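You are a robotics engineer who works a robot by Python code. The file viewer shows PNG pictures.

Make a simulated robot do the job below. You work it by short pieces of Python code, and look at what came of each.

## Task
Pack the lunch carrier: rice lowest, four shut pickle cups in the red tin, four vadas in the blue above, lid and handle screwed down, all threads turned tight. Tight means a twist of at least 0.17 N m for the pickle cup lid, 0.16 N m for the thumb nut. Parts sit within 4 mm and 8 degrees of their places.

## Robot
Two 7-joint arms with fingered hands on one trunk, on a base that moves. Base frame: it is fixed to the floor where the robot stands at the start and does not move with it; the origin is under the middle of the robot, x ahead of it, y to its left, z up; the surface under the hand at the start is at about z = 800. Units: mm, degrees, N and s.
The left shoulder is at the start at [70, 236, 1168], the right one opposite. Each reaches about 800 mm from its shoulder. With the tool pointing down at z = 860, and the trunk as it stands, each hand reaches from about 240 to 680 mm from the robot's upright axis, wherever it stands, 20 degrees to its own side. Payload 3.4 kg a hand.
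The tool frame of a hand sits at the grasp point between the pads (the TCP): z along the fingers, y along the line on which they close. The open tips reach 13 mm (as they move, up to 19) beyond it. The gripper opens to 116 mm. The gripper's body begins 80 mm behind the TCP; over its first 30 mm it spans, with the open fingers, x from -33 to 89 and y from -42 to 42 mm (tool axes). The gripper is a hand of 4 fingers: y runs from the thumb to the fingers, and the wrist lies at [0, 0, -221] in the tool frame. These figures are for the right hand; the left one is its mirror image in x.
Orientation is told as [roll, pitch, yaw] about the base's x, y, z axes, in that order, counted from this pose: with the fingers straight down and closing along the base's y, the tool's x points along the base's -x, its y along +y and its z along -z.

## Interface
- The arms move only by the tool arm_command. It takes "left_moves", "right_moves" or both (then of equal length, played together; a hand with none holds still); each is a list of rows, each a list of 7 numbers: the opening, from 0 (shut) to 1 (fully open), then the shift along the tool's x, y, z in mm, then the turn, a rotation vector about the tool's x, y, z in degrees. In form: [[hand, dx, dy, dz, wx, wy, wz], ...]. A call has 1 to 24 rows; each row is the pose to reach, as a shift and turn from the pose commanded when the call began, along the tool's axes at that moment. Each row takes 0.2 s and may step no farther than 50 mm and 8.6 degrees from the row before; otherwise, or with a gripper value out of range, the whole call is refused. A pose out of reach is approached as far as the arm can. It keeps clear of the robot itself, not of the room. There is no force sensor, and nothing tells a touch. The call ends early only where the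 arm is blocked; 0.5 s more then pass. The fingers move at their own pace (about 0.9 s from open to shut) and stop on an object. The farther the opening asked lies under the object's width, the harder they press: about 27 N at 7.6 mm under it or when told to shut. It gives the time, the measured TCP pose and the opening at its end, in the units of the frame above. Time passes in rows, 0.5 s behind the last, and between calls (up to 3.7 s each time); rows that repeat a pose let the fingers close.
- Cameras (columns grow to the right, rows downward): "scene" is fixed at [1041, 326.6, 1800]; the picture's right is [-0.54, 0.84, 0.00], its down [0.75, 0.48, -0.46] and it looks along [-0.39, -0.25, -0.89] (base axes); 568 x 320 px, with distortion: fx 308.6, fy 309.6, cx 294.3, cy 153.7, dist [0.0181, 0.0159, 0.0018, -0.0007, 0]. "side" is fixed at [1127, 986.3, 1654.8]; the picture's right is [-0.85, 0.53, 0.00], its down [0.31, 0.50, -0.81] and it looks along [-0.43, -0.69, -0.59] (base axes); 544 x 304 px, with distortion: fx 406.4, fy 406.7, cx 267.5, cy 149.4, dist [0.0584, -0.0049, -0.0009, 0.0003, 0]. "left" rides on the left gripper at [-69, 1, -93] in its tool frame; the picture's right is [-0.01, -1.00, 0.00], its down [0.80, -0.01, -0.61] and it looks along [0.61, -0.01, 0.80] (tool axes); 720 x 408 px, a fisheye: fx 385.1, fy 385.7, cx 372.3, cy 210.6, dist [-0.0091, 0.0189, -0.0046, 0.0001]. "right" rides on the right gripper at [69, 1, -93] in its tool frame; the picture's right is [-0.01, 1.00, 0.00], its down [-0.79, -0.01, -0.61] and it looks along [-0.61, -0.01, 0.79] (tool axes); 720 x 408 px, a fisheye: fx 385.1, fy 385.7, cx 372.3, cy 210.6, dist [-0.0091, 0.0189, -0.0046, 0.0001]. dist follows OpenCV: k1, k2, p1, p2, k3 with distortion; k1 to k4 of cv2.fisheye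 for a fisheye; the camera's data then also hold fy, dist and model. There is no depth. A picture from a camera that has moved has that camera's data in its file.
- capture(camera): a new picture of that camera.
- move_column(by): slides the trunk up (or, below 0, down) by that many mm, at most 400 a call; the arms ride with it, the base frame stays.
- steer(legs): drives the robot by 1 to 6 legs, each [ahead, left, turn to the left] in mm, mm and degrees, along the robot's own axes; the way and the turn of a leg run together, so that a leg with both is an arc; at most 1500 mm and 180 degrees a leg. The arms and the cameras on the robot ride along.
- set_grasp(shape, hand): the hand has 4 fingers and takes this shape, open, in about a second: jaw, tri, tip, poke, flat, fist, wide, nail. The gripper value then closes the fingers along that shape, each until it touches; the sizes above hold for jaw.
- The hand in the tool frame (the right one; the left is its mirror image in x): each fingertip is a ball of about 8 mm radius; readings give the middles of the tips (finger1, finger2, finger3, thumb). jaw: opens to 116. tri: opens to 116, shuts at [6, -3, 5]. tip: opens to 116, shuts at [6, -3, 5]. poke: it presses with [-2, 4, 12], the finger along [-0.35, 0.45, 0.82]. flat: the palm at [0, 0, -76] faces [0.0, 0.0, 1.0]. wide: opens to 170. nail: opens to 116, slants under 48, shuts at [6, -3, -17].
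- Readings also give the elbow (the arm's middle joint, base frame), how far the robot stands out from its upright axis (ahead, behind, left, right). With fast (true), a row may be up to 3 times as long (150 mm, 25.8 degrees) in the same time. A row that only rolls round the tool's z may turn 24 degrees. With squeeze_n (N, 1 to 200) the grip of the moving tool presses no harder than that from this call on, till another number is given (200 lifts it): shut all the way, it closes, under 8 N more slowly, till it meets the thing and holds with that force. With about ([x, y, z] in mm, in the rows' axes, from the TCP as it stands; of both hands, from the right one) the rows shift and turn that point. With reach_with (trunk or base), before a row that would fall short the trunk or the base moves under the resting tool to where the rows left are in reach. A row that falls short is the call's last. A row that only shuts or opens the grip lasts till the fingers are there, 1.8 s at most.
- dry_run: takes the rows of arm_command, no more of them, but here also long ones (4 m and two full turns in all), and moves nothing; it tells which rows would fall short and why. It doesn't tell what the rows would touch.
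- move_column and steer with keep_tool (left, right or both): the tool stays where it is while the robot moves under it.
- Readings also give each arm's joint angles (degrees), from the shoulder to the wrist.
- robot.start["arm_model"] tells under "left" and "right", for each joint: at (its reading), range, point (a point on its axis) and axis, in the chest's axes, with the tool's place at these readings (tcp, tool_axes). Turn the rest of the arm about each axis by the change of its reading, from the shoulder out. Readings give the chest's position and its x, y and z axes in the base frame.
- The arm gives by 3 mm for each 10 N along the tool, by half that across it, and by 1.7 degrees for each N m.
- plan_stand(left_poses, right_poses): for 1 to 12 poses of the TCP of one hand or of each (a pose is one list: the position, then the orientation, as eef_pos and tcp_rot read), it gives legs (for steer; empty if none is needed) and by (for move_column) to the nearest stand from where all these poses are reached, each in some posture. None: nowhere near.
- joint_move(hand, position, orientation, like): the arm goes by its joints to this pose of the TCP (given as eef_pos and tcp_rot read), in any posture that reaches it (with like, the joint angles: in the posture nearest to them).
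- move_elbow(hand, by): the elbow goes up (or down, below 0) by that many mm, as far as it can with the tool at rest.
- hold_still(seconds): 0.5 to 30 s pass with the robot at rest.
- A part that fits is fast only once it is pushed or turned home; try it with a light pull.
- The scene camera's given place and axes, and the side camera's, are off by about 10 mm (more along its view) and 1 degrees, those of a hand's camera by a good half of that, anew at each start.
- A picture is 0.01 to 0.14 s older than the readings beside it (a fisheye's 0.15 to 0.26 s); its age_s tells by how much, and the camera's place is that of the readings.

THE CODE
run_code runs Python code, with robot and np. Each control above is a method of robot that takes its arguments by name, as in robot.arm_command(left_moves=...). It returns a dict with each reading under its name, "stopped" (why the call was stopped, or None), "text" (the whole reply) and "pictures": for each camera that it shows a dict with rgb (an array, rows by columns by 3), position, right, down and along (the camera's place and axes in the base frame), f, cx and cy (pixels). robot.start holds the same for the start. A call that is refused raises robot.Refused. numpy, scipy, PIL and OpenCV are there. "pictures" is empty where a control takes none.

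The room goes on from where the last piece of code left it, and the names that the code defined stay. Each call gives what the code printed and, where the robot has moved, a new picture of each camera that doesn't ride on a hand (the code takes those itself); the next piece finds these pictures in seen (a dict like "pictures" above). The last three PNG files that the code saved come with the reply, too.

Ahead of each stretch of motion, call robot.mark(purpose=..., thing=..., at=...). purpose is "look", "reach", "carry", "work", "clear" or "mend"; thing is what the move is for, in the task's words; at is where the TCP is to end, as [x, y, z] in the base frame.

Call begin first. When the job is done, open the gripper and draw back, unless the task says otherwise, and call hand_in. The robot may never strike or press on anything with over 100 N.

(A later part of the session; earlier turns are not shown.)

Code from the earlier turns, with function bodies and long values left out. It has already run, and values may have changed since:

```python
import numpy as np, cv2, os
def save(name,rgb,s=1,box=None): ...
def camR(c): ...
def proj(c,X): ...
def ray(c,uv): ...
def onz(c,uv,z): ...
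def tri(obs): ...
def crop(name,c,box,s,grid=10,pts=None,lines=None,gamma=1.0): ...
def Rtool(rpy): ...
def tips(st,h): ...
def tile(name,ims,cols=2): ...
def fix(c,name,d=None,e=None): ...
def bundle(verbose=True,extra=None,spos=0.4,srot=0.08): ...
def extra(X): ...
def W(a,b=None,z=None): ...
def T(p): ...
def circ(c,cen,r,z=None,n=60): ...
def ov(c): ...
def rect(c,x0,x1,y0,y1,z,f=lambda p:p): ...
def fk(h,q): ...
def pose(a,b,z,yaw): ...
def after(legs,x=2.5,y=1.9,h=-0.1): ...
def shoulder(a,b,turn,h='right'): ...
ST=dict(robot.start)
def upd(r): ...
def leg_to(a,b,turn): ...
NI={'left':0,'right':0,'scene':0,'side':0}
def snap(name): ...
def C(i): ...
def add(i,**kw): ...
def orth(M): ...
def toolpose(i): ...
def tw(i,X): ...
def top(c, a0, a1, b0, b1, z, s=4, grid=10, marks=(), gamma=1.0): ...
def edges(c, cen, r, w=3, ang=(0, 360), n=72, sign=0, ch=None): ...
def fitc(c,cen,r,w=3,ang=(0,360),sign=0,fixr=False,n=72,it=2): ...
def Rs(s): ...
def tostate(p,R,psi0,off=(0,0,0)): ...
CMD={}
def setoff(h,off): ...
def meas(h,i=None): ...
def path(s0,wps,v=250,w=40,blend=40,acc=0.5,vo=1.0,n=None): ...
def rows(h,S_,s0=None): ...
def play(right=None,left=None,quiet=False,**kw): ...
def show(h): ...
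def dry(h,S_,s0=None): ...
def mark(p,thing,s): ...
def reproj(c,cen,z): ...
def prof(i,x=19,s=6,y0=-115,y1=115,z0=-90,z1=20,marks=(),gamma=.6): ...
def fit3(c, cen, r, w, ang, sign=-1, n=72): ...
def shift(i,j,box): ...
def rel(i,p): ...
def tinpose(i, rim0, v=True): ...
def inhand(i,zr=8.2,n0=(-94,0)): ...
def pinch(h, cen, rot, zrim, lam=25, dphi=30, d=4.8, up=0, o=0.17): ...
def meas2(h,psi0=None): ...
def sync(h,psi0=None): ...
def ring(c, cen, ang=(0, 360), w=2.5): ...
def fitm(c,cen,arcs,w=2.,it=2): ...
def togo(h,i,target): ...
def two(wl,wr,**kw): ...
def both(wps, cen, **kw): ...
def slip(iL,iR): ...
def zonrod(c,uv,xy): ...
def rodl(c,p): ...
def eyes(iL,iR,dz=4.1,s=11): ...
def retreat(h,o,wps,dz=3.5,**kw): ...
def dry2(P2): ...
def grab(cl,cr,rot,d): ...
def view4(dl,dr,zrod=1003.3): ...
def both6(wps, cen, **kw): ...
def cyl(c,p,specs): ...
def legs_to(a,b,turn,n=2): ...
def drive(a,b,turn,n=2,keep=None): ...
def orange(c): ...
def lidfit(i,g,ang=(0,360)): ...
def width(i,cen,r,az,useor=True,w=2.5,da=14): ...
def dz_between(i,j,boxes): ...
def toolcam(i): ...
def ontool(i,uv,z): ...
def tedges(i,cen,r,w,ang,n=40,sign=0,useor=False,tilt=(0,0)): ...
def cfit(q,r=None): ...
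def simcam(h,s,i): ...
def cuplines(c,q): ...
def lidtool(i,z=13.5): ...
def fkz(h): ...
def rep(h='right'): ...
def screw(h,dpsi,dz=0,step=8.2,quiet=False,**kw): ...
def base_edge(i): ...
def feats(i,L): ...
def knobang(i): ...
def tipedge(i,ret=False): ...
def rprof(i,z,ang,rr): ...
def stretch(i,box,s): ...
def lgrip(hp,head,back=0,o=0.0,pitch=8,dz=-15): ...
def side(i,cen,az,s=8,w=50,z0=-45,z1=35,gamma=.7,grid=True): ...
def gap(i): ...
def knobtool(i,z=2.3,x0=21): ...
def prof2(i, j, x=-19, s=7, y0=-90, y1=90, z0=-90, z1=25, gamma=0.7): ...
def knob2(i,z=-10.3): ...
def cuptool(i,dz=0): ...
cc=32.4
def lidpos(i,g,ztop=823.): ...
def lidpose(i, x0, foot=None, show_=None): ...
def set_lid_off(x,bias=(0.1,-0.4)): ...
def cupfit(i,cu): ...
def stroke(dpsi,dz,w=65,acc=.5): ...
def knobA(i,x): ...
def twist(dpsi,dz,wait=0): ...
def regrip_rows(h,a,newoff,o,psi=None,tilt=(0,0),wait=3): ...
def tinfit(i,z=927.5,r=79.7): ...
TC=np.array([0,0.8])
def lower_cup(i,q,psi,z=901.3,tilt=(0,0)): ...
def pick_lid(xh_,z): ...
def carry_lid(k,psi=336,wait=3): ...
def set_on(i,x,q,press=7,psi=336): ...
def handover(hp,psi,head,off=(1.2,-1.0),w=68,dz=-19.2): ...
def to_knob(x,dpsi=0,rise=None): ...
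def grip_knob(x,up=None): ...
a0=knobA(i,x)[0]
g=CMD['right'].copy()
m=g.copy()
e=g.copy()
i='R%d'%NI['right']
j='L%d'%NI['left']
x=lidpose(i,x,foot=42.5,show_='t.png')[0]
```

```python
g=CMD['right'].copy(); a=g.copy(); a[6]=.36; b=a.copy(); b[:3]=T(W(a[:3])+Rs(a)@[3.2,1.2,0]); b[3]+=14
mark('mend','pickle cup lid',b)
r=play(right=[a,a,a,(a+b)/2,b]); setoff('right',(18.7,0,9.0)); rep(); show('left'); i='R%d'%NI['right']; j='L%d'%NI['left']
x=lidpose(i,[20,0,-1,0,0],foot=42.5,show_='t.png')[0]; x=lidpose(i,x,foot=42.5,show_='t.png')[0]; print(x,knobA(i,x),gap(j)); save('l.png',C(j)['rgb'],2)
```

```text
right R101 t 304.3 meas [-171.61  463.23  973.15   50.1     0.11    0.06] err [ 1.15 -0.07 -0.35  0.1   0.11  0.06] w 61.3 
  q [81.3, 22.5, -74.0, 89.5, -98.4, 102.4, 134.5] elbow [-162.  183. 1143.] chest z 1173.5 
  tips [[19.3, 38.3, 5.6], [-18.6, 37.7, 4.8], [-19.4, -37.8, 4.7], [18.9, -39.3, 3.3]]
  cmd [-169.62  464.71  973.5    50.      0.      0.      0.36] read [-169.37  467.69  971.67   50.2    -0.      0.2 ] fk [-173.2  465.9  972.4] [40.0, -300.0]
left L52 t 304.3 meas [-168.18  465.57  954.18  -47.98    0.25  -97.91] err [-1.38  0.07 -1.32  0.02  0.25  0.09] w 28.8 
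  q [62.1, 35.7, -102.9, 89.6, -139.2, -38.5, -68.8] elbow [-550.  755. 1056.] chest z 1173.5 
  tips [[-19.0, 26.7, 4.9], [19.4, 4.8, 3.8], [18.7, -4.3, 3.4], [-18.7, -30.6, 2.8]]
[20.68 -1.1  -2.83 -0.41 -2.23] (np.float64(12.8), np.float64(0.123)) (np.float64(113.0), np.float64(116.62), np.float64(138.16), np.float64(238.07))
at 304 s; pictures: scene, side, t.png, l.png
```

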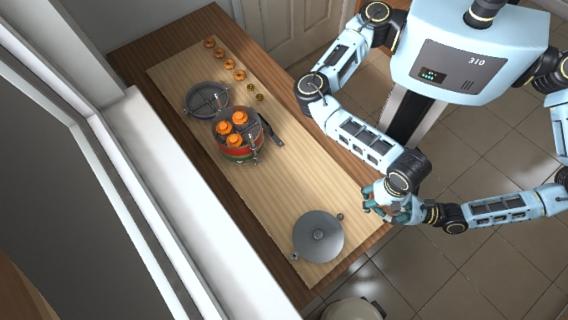

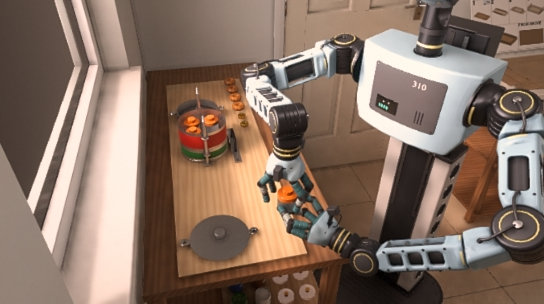

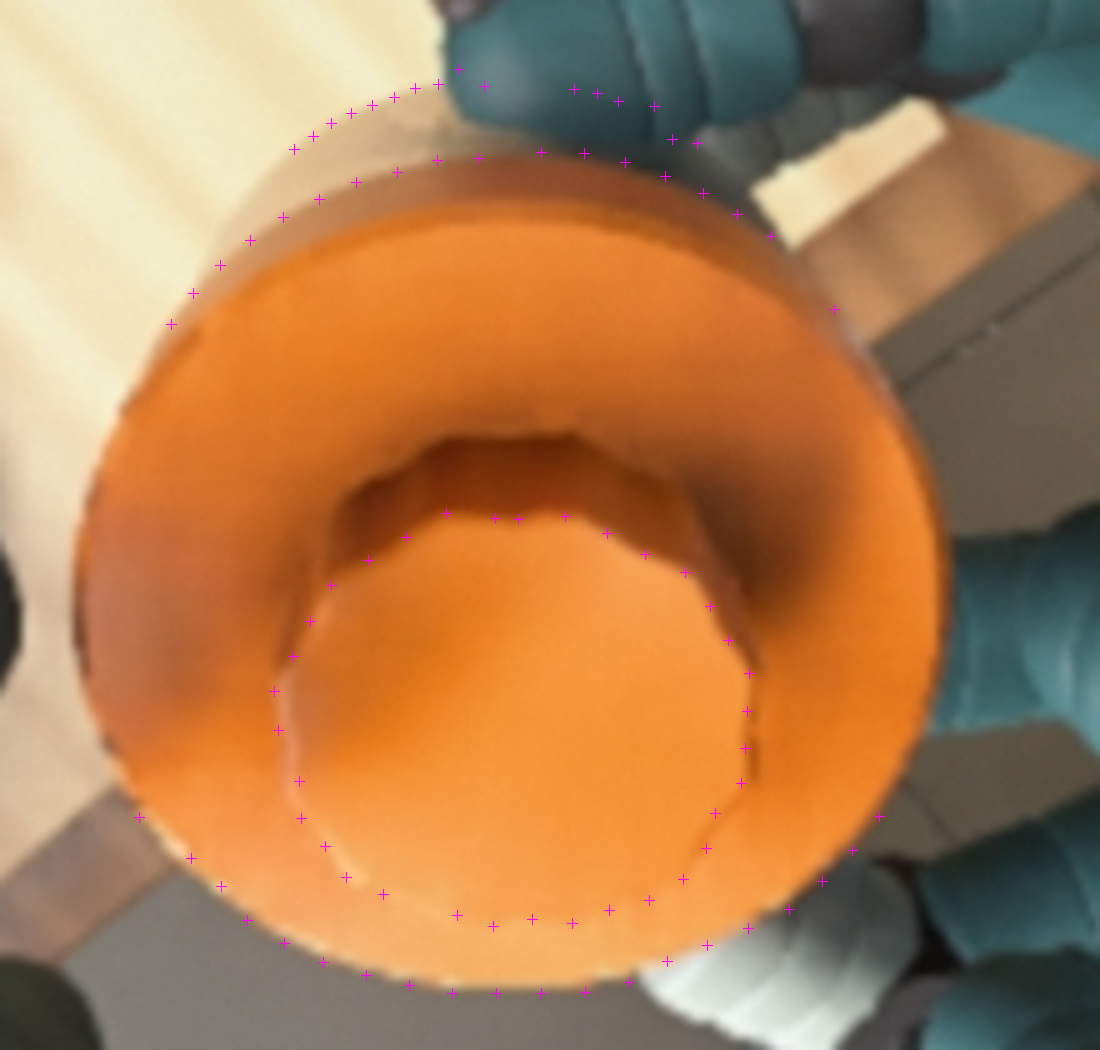

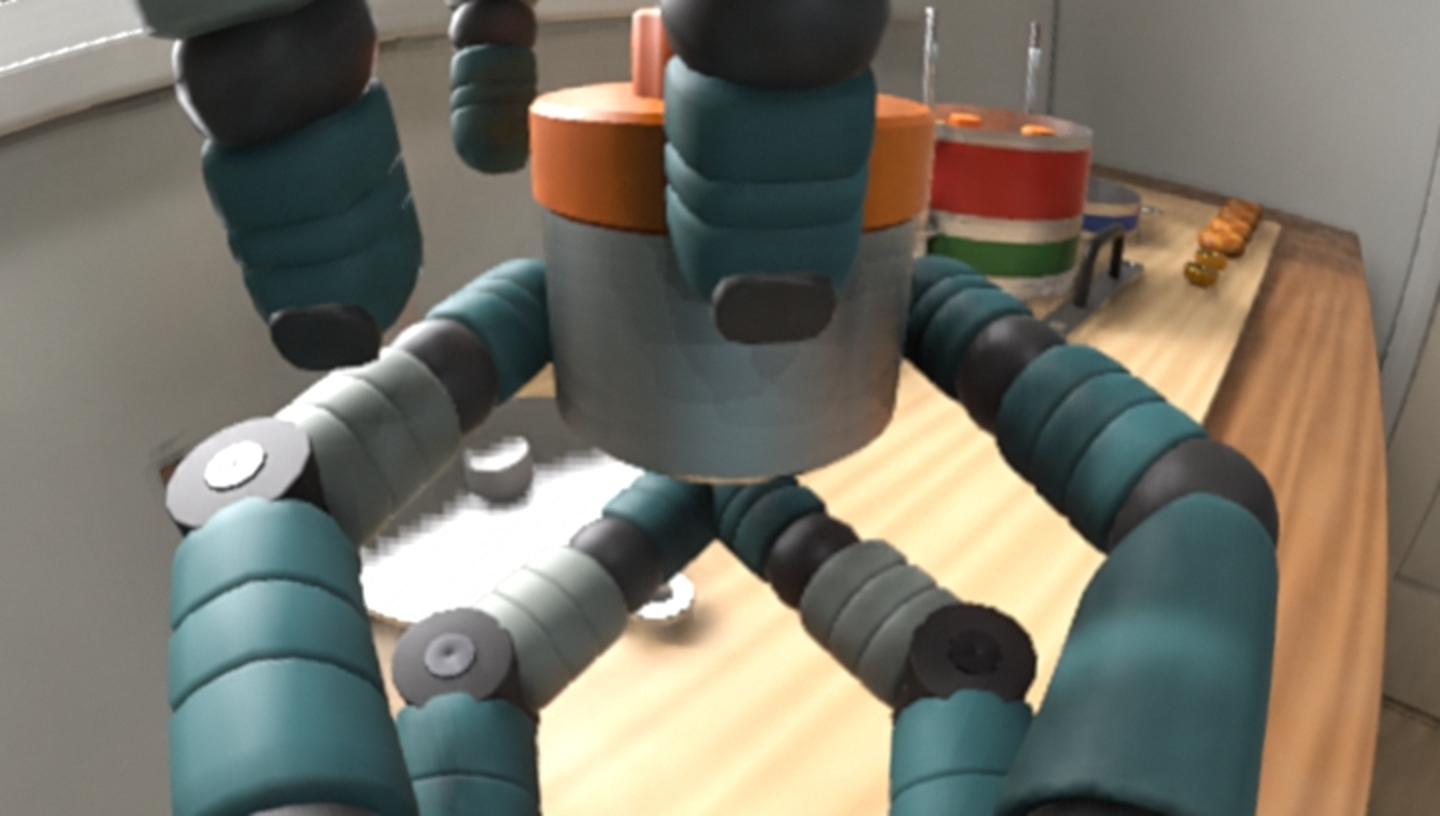

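```python
g=CMD['right'].copy(); g[:3]=T(W(g[:3])+Rs(g)@[1.9,-1.1,-1.5]); g[6]=.32; s=g.copy(); s[6]=0
S_=[g]+[s]*12
for d in(3,7,11): a=s.copy(); a[3]-=d; S_.append(a)
mark('work','pickle cup lid',g)
a0=knobA(i,x)[0]
r=play(right=S_); rep(); show('left'); i='R%d'%NI['right']; j='L%d'%NI['left']
x=lidpose(i,[19,0,-1,0,0],foot=42.5,show_='t.png')[0]; print(x,a0,knobA(i,x))
```

```text
right R102 t 308.8 meas [-168.74  463.76  974.32   39.41    0.01    0.21] err [ 1.26  1.21 -0.68  0.41  0.01  0.21] w 29.7 
  q [81.0, 23.5, -73.4, 90.4, -98.3, 103.0, 145.0] elbow [-163.  177. 1142.] chest z 1173.5 
  tips [[18.8, 32.8, 3.7], [-19.0, 6.0, 4.4], [-19.4, -3.0, 4.1], [18.3, -29.3, 2.9]]
  cmd [-170.    462.55  975.     39.      0.      0.      0.  ] read [-169.91  463.14  974.67   39.4    -0.      0.2 ] fk [-173.9  462.4  974. ] [30.0, -310.0]
left L53 t 308.8 meas [-167.89  465.72  953.56  -48.22    0.29  -97.84] err [-1.09  0.22 -1.94 -0.22  0.29  0.16] w 28.8 
  q [62.5, 35.6, -103.2, 89.4, -139.4, -38.8, -68.2] elbow [-551.  751. 1059.] chest z 1173.5 
  tips [[-19.0, 26.7, 4.9], [19.4, 4.8, 3.8], [18.7, -4.3, 3.4], [-18.7, -30.6, 2.8]]
[17.4   1.17 -0.87 -0.22 -1.64] 12.8 (np.float64(5.0), np.float64(0.144))
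at 309 s; pictures: scene, side, t.png
```

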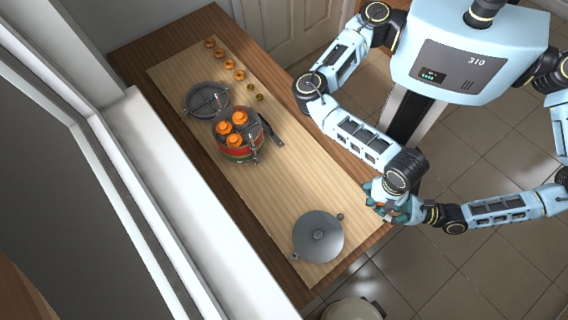

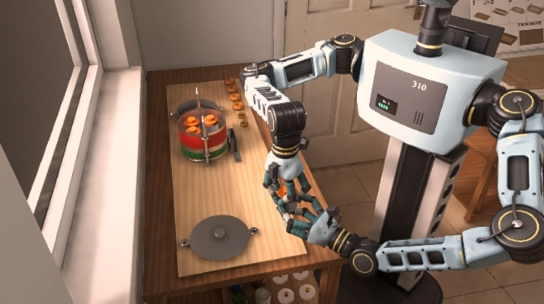

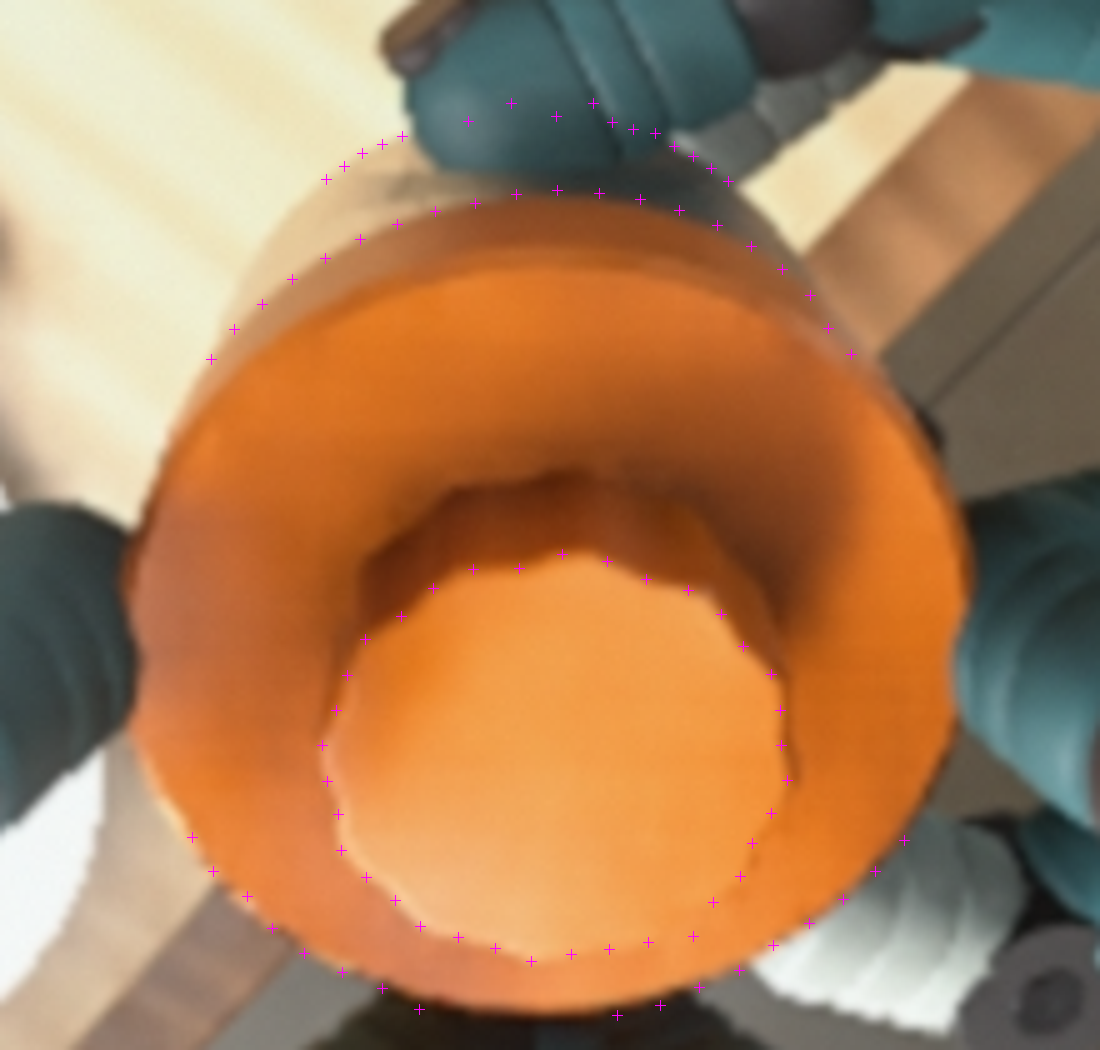

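```python
setoff('right',(18.0,1.0,8.8)); a0=knobA(i,x)[0]
g=CMD['right'].copy(); S_=[]
for d in(3,6,9): a=g.copy(); a[3]-=d; S_.append(a)
r=play(right=S_); rep(); show('left'); i='R%d'%NI['right']; j='L%d'%NI['left']
x=lidpose(i,x,foot=42.5,show_='t.png')[0]; print(x,a0,knobA(i,x))
```

```text
right R103 t 309.9 meas [-169.83  465.58  975.2    30.87   -0.1    -0.01] err [ 0.25  1.81  0.    0.87 -0.1  -0.01] w 29.7 
  q [80.6, 23.9, -72.9, 90.9, -98.7, 103.0, 153.4] elbow [-166.  173. 1140.] chest z 1173.5 
  tips [[19.5, 30.7, 4.3], [-19.0, 6.0, 4.4], [-19.4, -3.0, 4.1], [18.3, -29.3, 2.9]]
  cmd [-170.09  463.77  975.2    30.      0.      0.      0.  ] read [-170.56  465.75  973.6    31.     -0.1     0.  ] fk [-174.4  464.8  974.2] [20.0, -320.0]
left L54 t 309.9 meas [-167.08  466.77  954.85  -48.29    0.48  -97.83] err [-0.28  1.27 -0.65 -0.29  0.48  0.17] w 28.4 
  q [62.7, 35.4, -103.5, 89.1, -139.6, -39.0, -67.7] elbow [-551.  751. 1058.] chest z 1173.5 
  tips [[-19.0, 29.0, 4.7], [19.4, 4.8, 3.8], [18.7, -4.3, 3.4], [-18.8, -30.4, 2.0]]
[14.68  0.86 -0.51 -0.51 -0.51] 5.0 (np.float64(-1.3), np.float64(0.149))
at 310 s; pictures: scene, side, t.png
```

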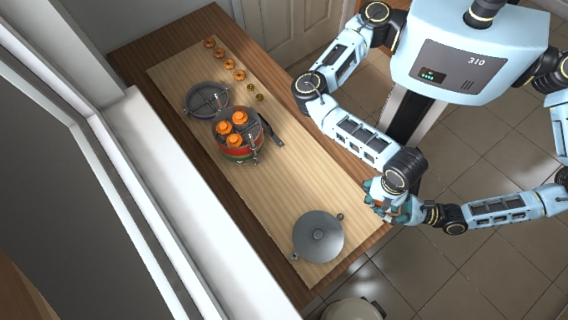

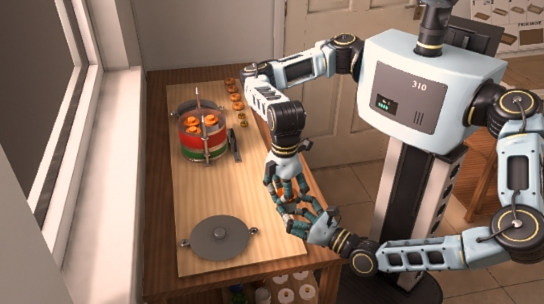

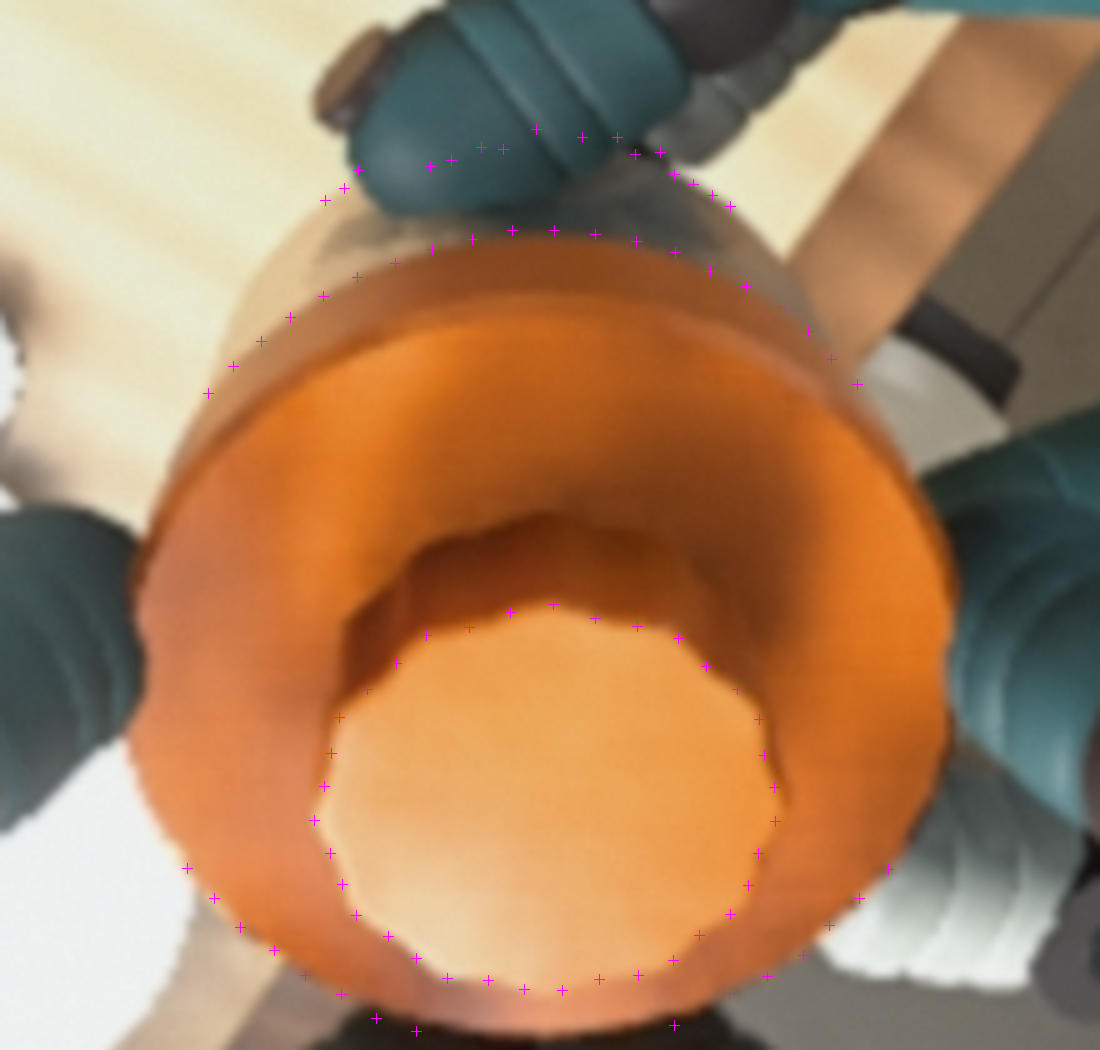

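```python
xx=x.copy(); xx[0]=16.0; xx[2]-=.3
i,x=to_knob(xx,0)
```

```text
right R104 t 312.8 meas [-167.02  466.72  989.46   30.92   -0.02    0.05] err [ 1.88  1.66 -1.15  0.32 -0.02  0.05] w 34.2 
  q [85.8, 23.9, -76.1, 89.4, -94.1, 102.0, 153.3] elbow [-162.  176. 1161.] chest z 1171.4 
  tips [[19.2, 24.5, 4.7], [-19.0, 25.5, 5.1], [-18.8, -24.4, 5.5], [18.6, -25.1, 5.0]]
  cmd [-169.08  463.8   975.61   30.6     0.      0.      0.2 ] read [-168.18  465.82  973.53   30.9    -0.1     0.1 ] fk [-171.2  464.7  975.6] [20.0, -320.0]
left L55 t 312.8 meas [-167.48  467.45  955.12  -48.11   -0.02  -97.93] err [-0.68  1.95 -0.38 -0.11 -0.02  0.07] w 28.9 
  q [63.2, 35.8, -103.9, 90.2, -137.8, -38.5, -69.4] elbow [-552.  754. 1057.] chest z 1171.4 
  tips [[-19.3, 27.9, 3.8], [19.4, 4.8, 3.8], [18.7, -4.3, 3.4], [-18.9, -31.1, 3.2]]
[19.79  0.28 14.21 -0.81 -1.46]
at 313 s; pictures: scene, side, r.png, l.png
```

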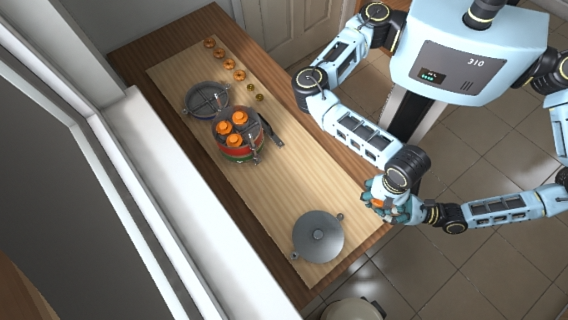

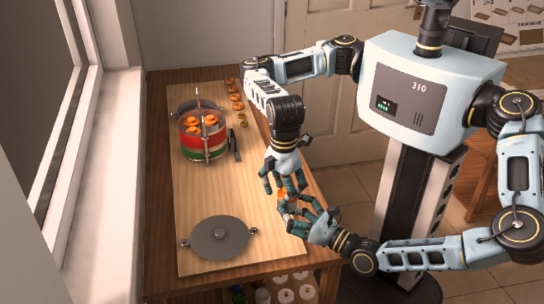

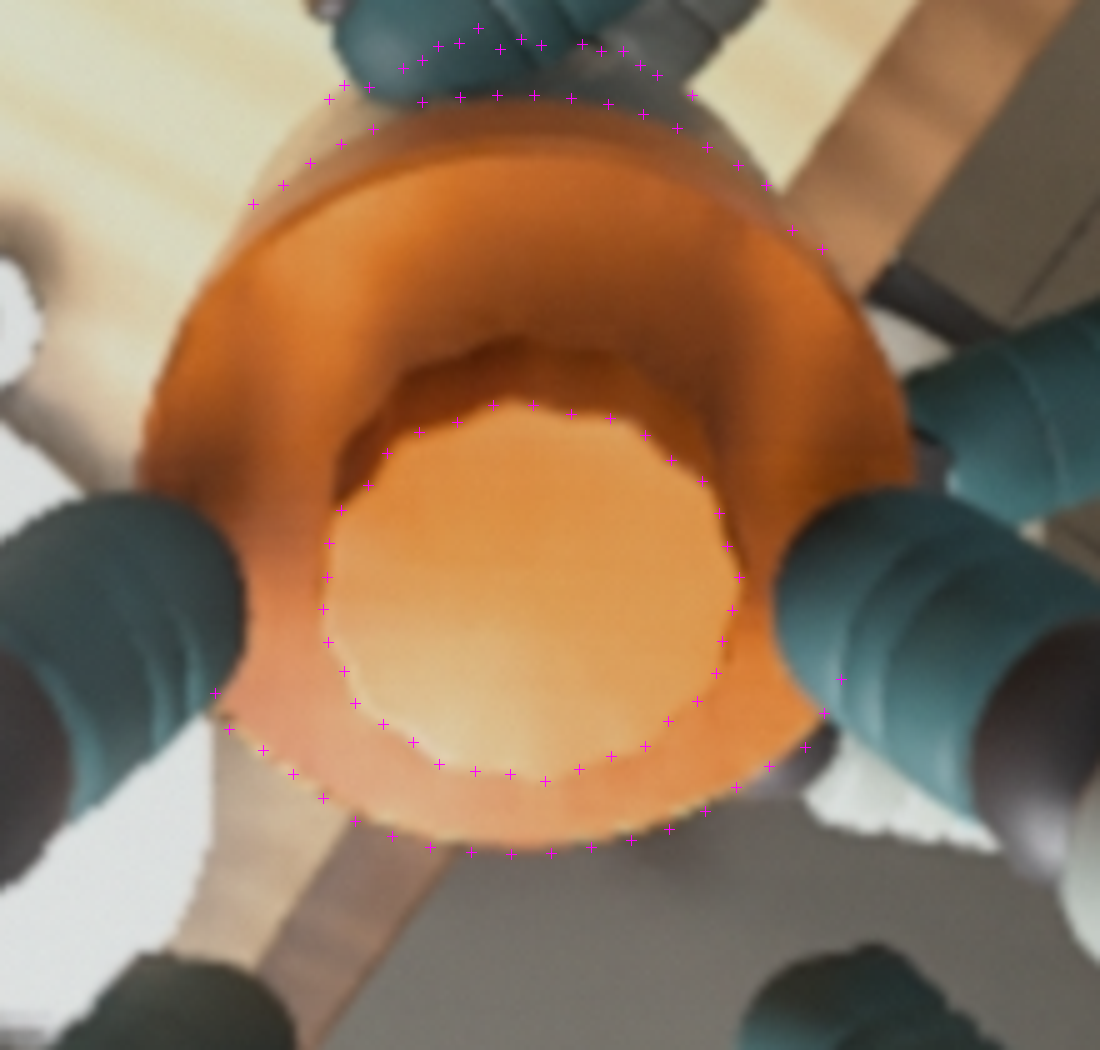

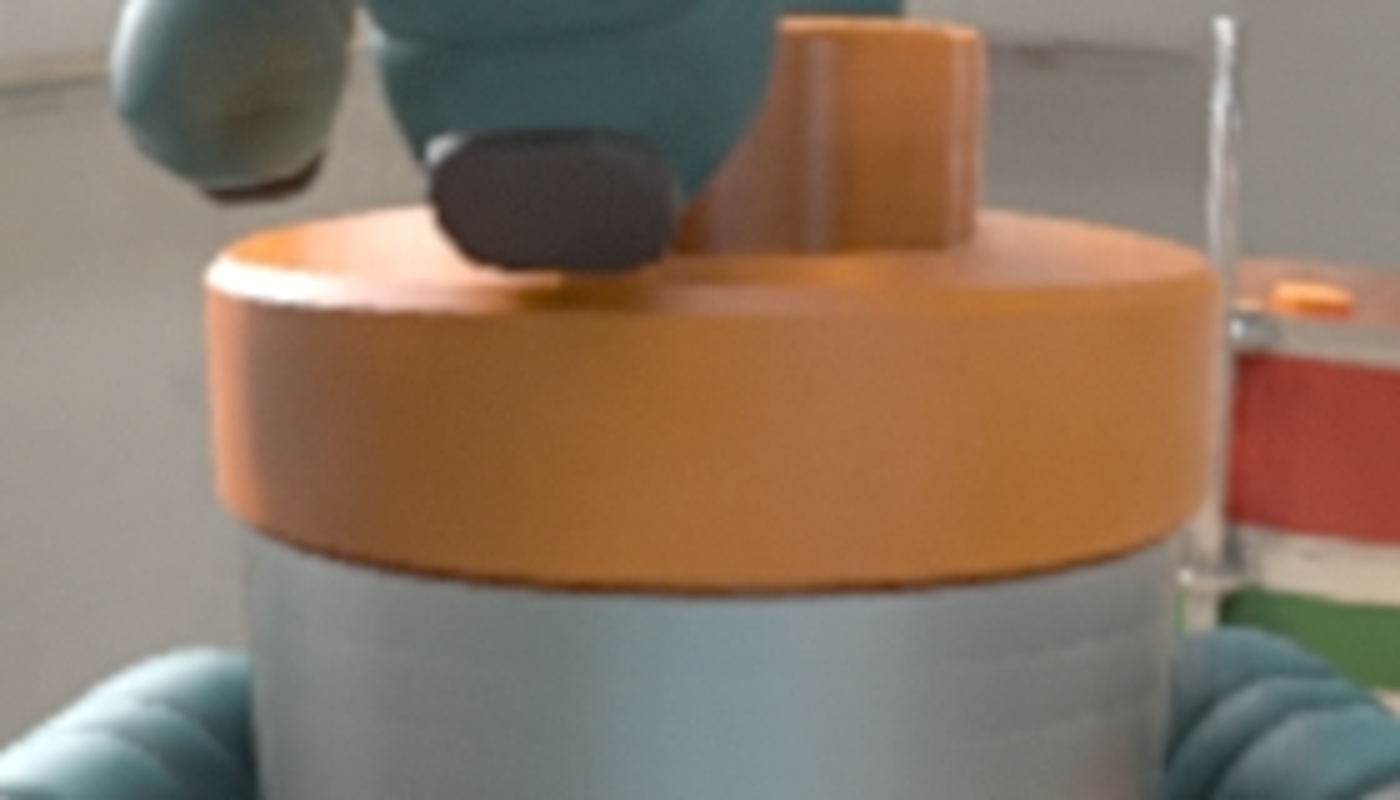

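```python
g=CMD['right'].copy(); g[:3]=T(W(g[:3])+Rs(g)@[.9,.3,0]); g[6]=0; e=g.copy(); e[2]-=2.0
r=play(right=[g,g,g,e,e,e,e,e,e,e]); rep(); i='R%d'%NI['right']; j=snap('left')
x=lidpose(i,[19,0,13,0,0],foot=42.5,show_='r.png')[0]; print(x); crop('l.png',C(j),(220,0,500,160),5,grid=0,gamma=.7)
```

```text
right R105 t 315.6 meas [-168.95  464.63  973.33   30.89   -0.13    0.08] err [ 1.06  1.03 -0.28  0.29 -0.13  0.08] w 13.4 
  q [85.7, 24.0, -76.1, 89.7, -94.1, 101.8, 153.5] elbow [-160.  176. 1159.] chest z 1171.4 
  tips [[19.0, 17.3, 3.7], [-18.7, 5.0, 4.3], [-19.1, -3.3, 4.0], [18.6, -16.2, 2.8]]
  cmd [-170.01  463.6   973.61   30.6     0.      0.      0.  ] read [-168.8   466.15  972.8    30.7    -0.2    -0.  ] fk [-172.3  465.   975. ] [20.0, -320.0]
[18.98  0.49 14.03  0.4  -1.92]
at 316 s; pictures: scene, side, r.png, l.png
```

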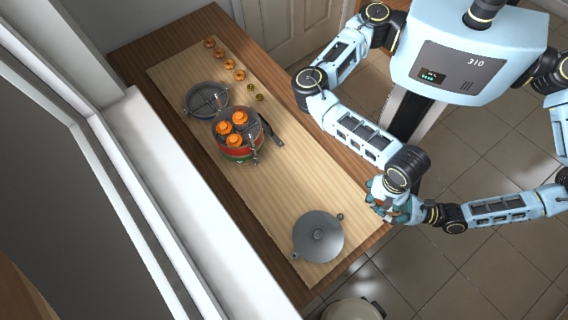

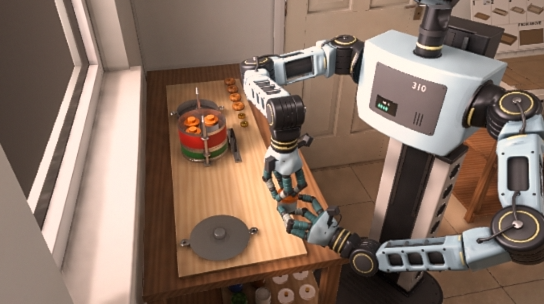

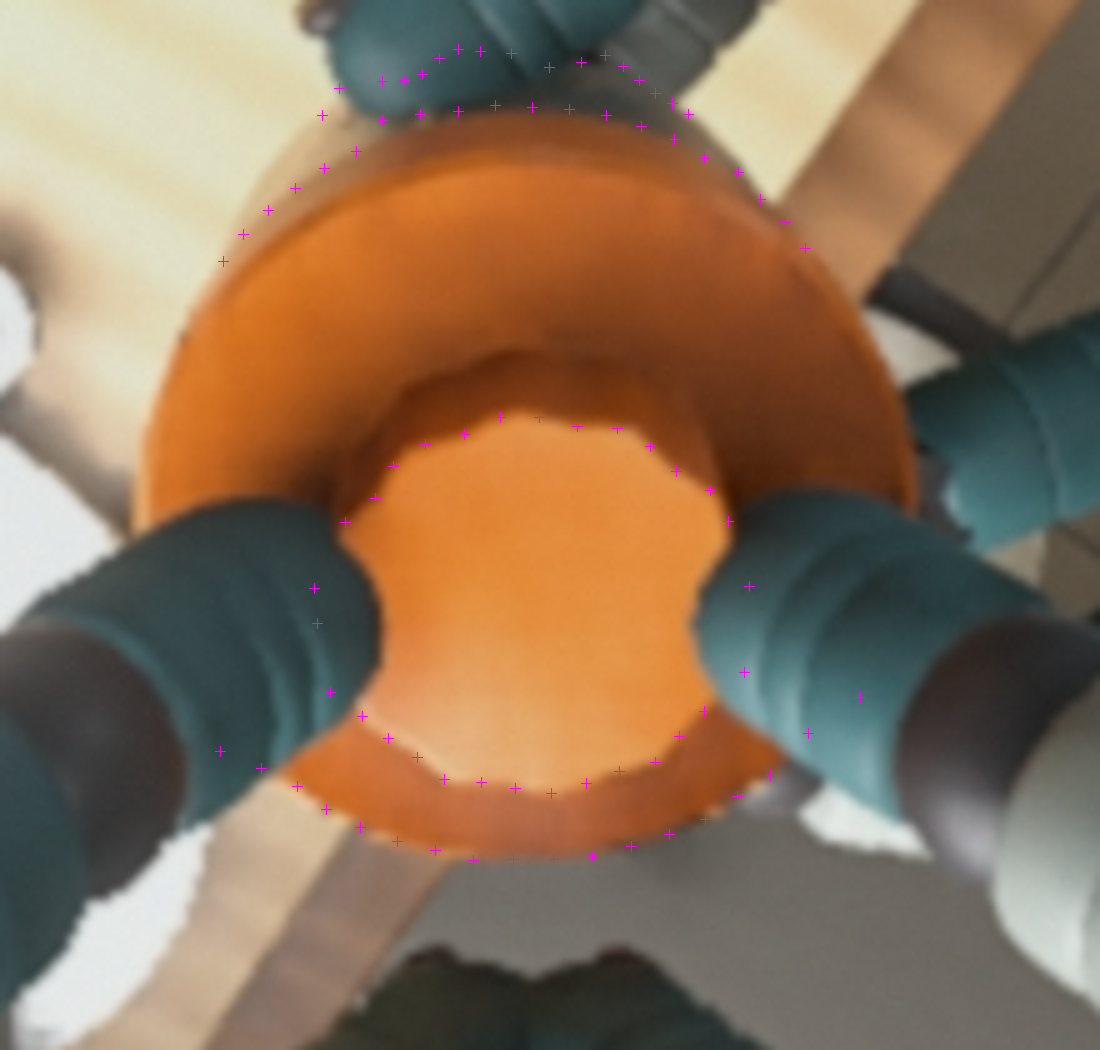

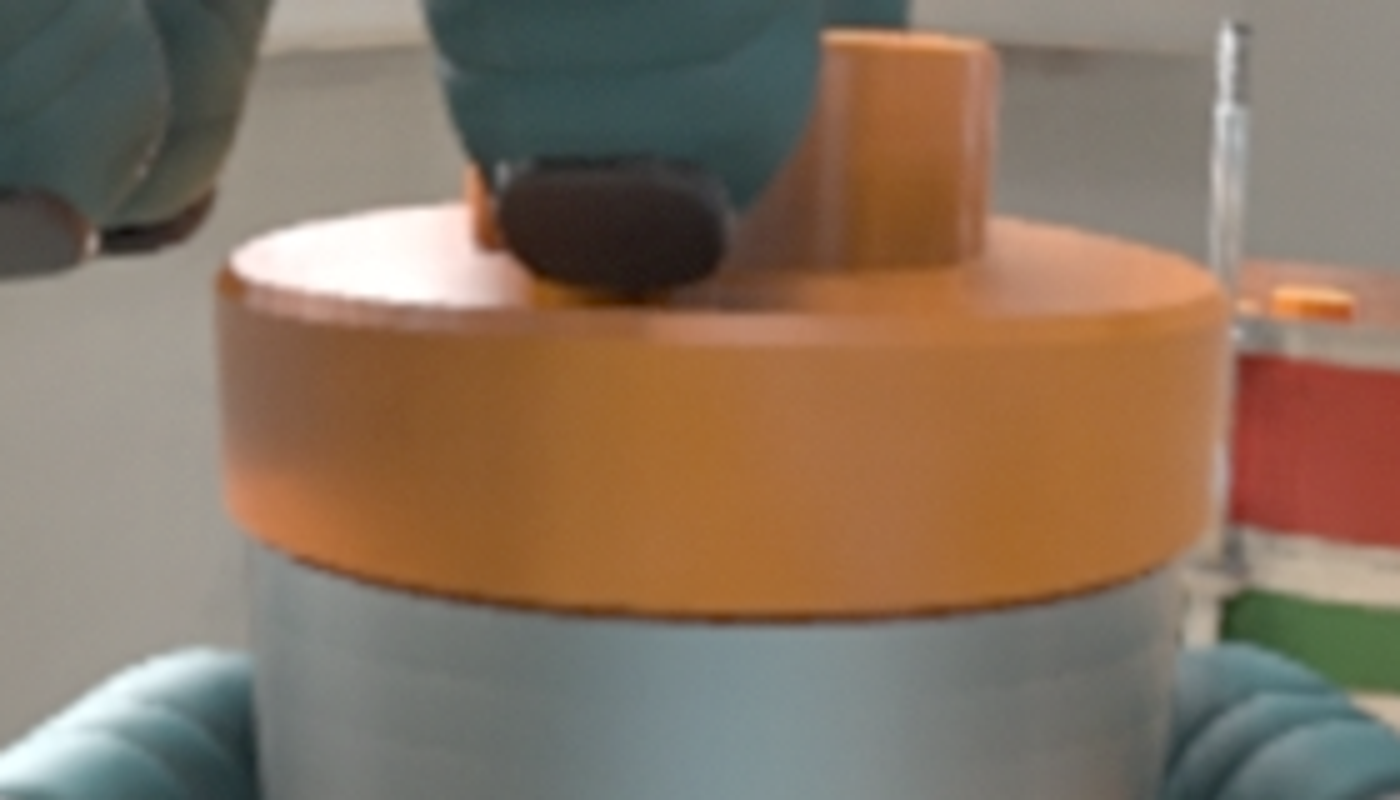

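```python
g=CMD['right'].copy(); g[2]-=2.2
r=play(right=[g,g,g,g],squeeze_n=2,quiet=True); print(ST['right_fingertips'])
r=play(right=[g,g],squeeze_n=200); rep(); i='R%d'%NI['right']; j=snap('left')
x=lidpose(i,[19,0,13,0,0],foot=42.5,show_='r.png')[0]; print(x); crop('l.png',C(j),(220,0,500,160),5,grid=0,gamma=.7)
```

```text
[[19.0, 17.3, 3.7], [-18.6, 8.2, 4.1], [-18.8, -5.0, 5.1], [17.7, -19.2, 4.6]]
right R106 t 317.6 meas [-168.98  464.42  973.3    30.93   -0.17    0.12] err [ 1.03  0.82  1.89  0.33 -0.17  0.12] w 14.2 
  q [85.6, 24.0, -76.2, 89.7, -94.2, 101.8, 153.6] elbow [-160.  176. 1159.] chest z 1171.4 
  tips [[19.0, 17.3, 3.7], [-18.8, 6.1, 4.1], [-18.8, -3.1, 3.8], [18.5, -16.9, 2.6]]
  cmd [-170.01  463.6   971.41   30.6     0.      0.      0.  ] read [-169.97  466.64  972.07   30.9     0.      0.2 ] fk [-172.2  464.6  973.7] [20.0, -320.0]
[19.01 -0.14 13.59 -0.76 -2.4 ]
at 318 s; pictures: scene, side, r.png, l.png
```

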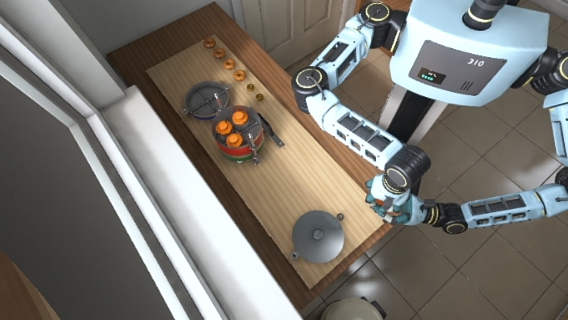

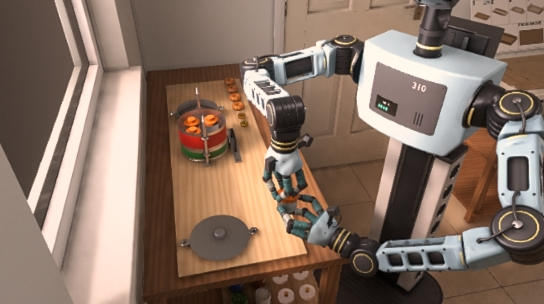

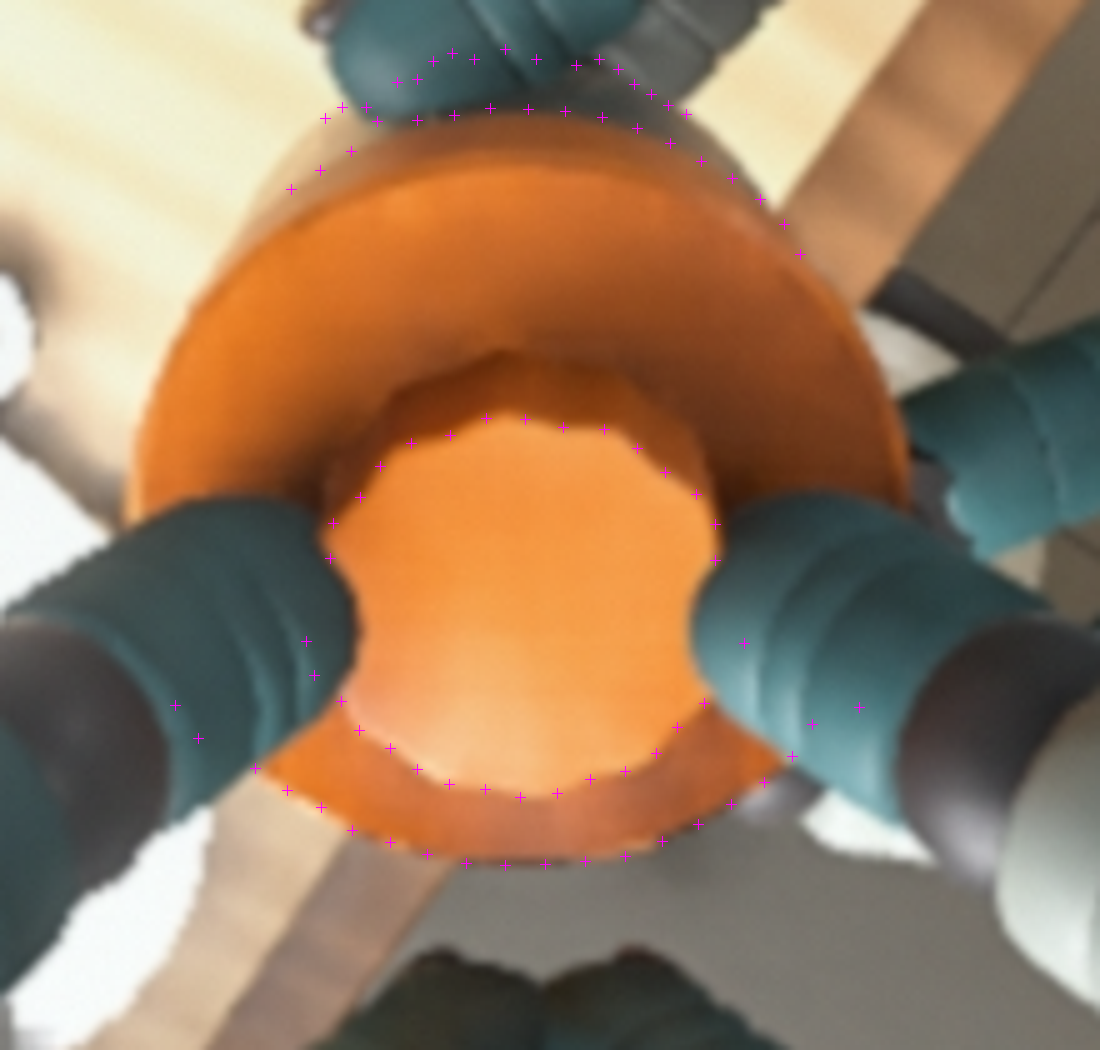

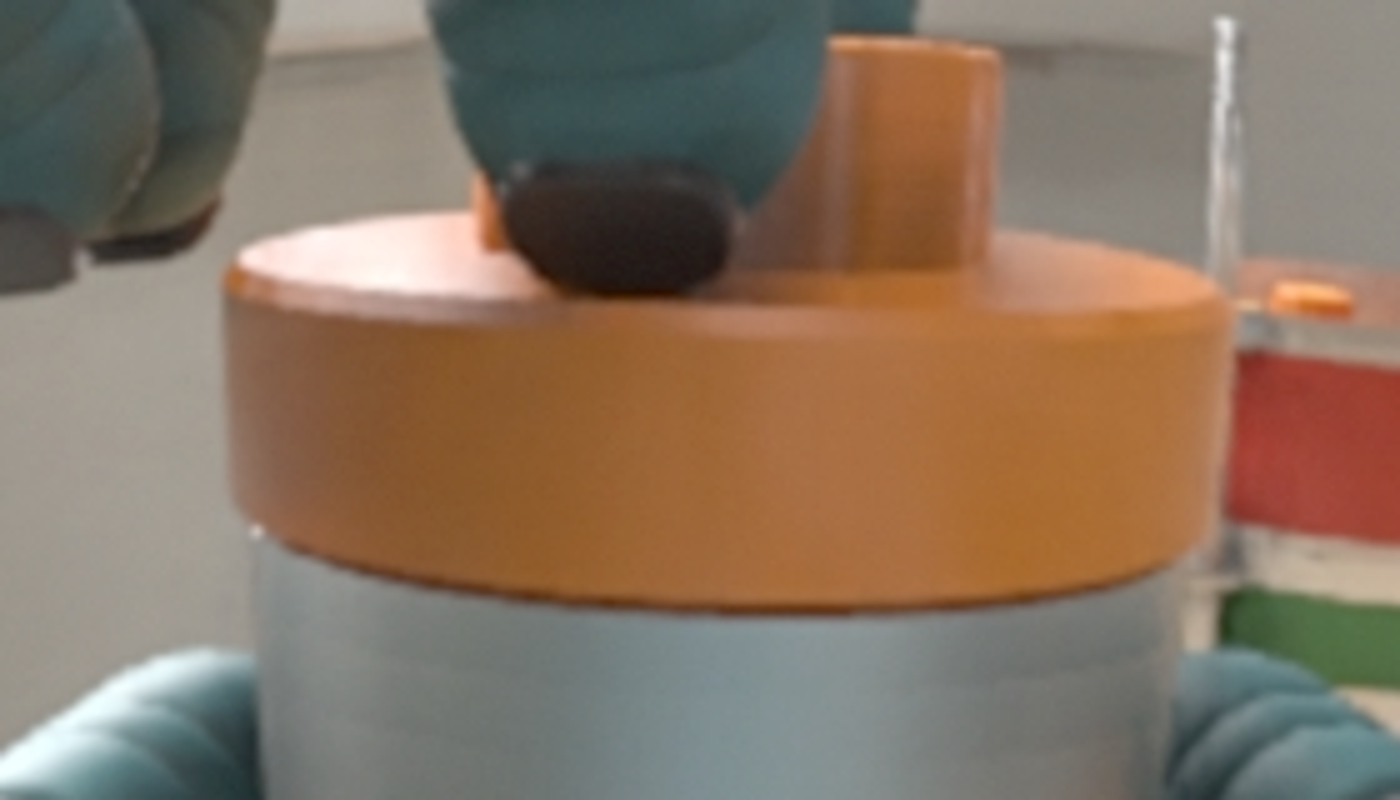

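```python
setoff('right',(18.7,0,23.1))
q=TC+[-cc,cc]; psi=-45
gl=CMD['left'].copy(); gl[6]=.6; gr=CMD['right'].copy(); g2=gr.copy(); g2[2]+=2
Sl=np.vstack([[gl]*4,path(gl,[lgrip([-168,466,985],-48,160,.5,dz=-10)],v=200)])
Sr=np.vstack([gr,(gr+g2)/2,g2,g2,path(g2,[[-135,150,980,0],[-90,40,978,-32],[q[0]-.8,q[1]-1.5,968,psi]],v=200,acc=.7,blend=[60,35])])
mark('carry','pickle cup',[q[0],q[1],903])
if dry2(dict(left=Sl,right=Sr)):
    r=play(left=Sl,right=Sr); rep()
    i='R%d'%NI['right']; x=lidpose(i,x,foot=42.5)[0]; print(x,tinfit(i)); save('r.png',C(i)['rgb'],2)
    top(C(i),-100,100,-110,100,927.5,s=4,marks=[(TC[0],TC[1],80),(TC[0],TC[1],77.7)]).save('t.png')
```

```text
dry every row is in reach
right R107 t 324.0 meas [-31.6   32.84 968.02 -44.83   0.02  -0.25] err [ 1.6   1.14  0.02  0.17  0.02 -0.25] w 14.1 
  q [73.7, 95.2, -67.3, 97.4, -87.9, 96.1, 167.0] elbow [-294. -116. 1180.] chest z 1169.7 
  tips [[19.6, 16.9, 4.6], [-18.8, 6.1, 4.1], [-18.8, -3.1, 3.8], [18.5, -16.9, 2.6]]
left L58 t 324.0 meas [-275.16  583.72  952.42  -48.13   -0.01  -97.82] err [-1.14 -0.03 -0.31 -0.13 -0.01  0.18] w 58.4 
  q [67.2, 60.6, -111.8, 98.5, -149.0, -54.0, -61.0] elbow [-652.  797. 1100.] chest z 1169.7 
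  tips [[-19.1, 38.6, 5.3], [18.9, 37.0, 4.7], [18.6, -38.1, 3.7], [-18.5, -37.1, 5.0]]
  cmd [-33.2  31.7 968.  -45.    0.    0.    0. ] read [-32.01  33.33 967.3  -44.8    0.1    0.  ] fk [-34.5  30.8 969.3] [0.0, -340.0]
[18.76  0.5  14.02  0.84 -1.96] (array([ -1.7 ,   1.43, 927.5 ]), np.float64(79.7), 0.4, 144)
at 324 s; pictures: scene, side, r.png, t.png
```

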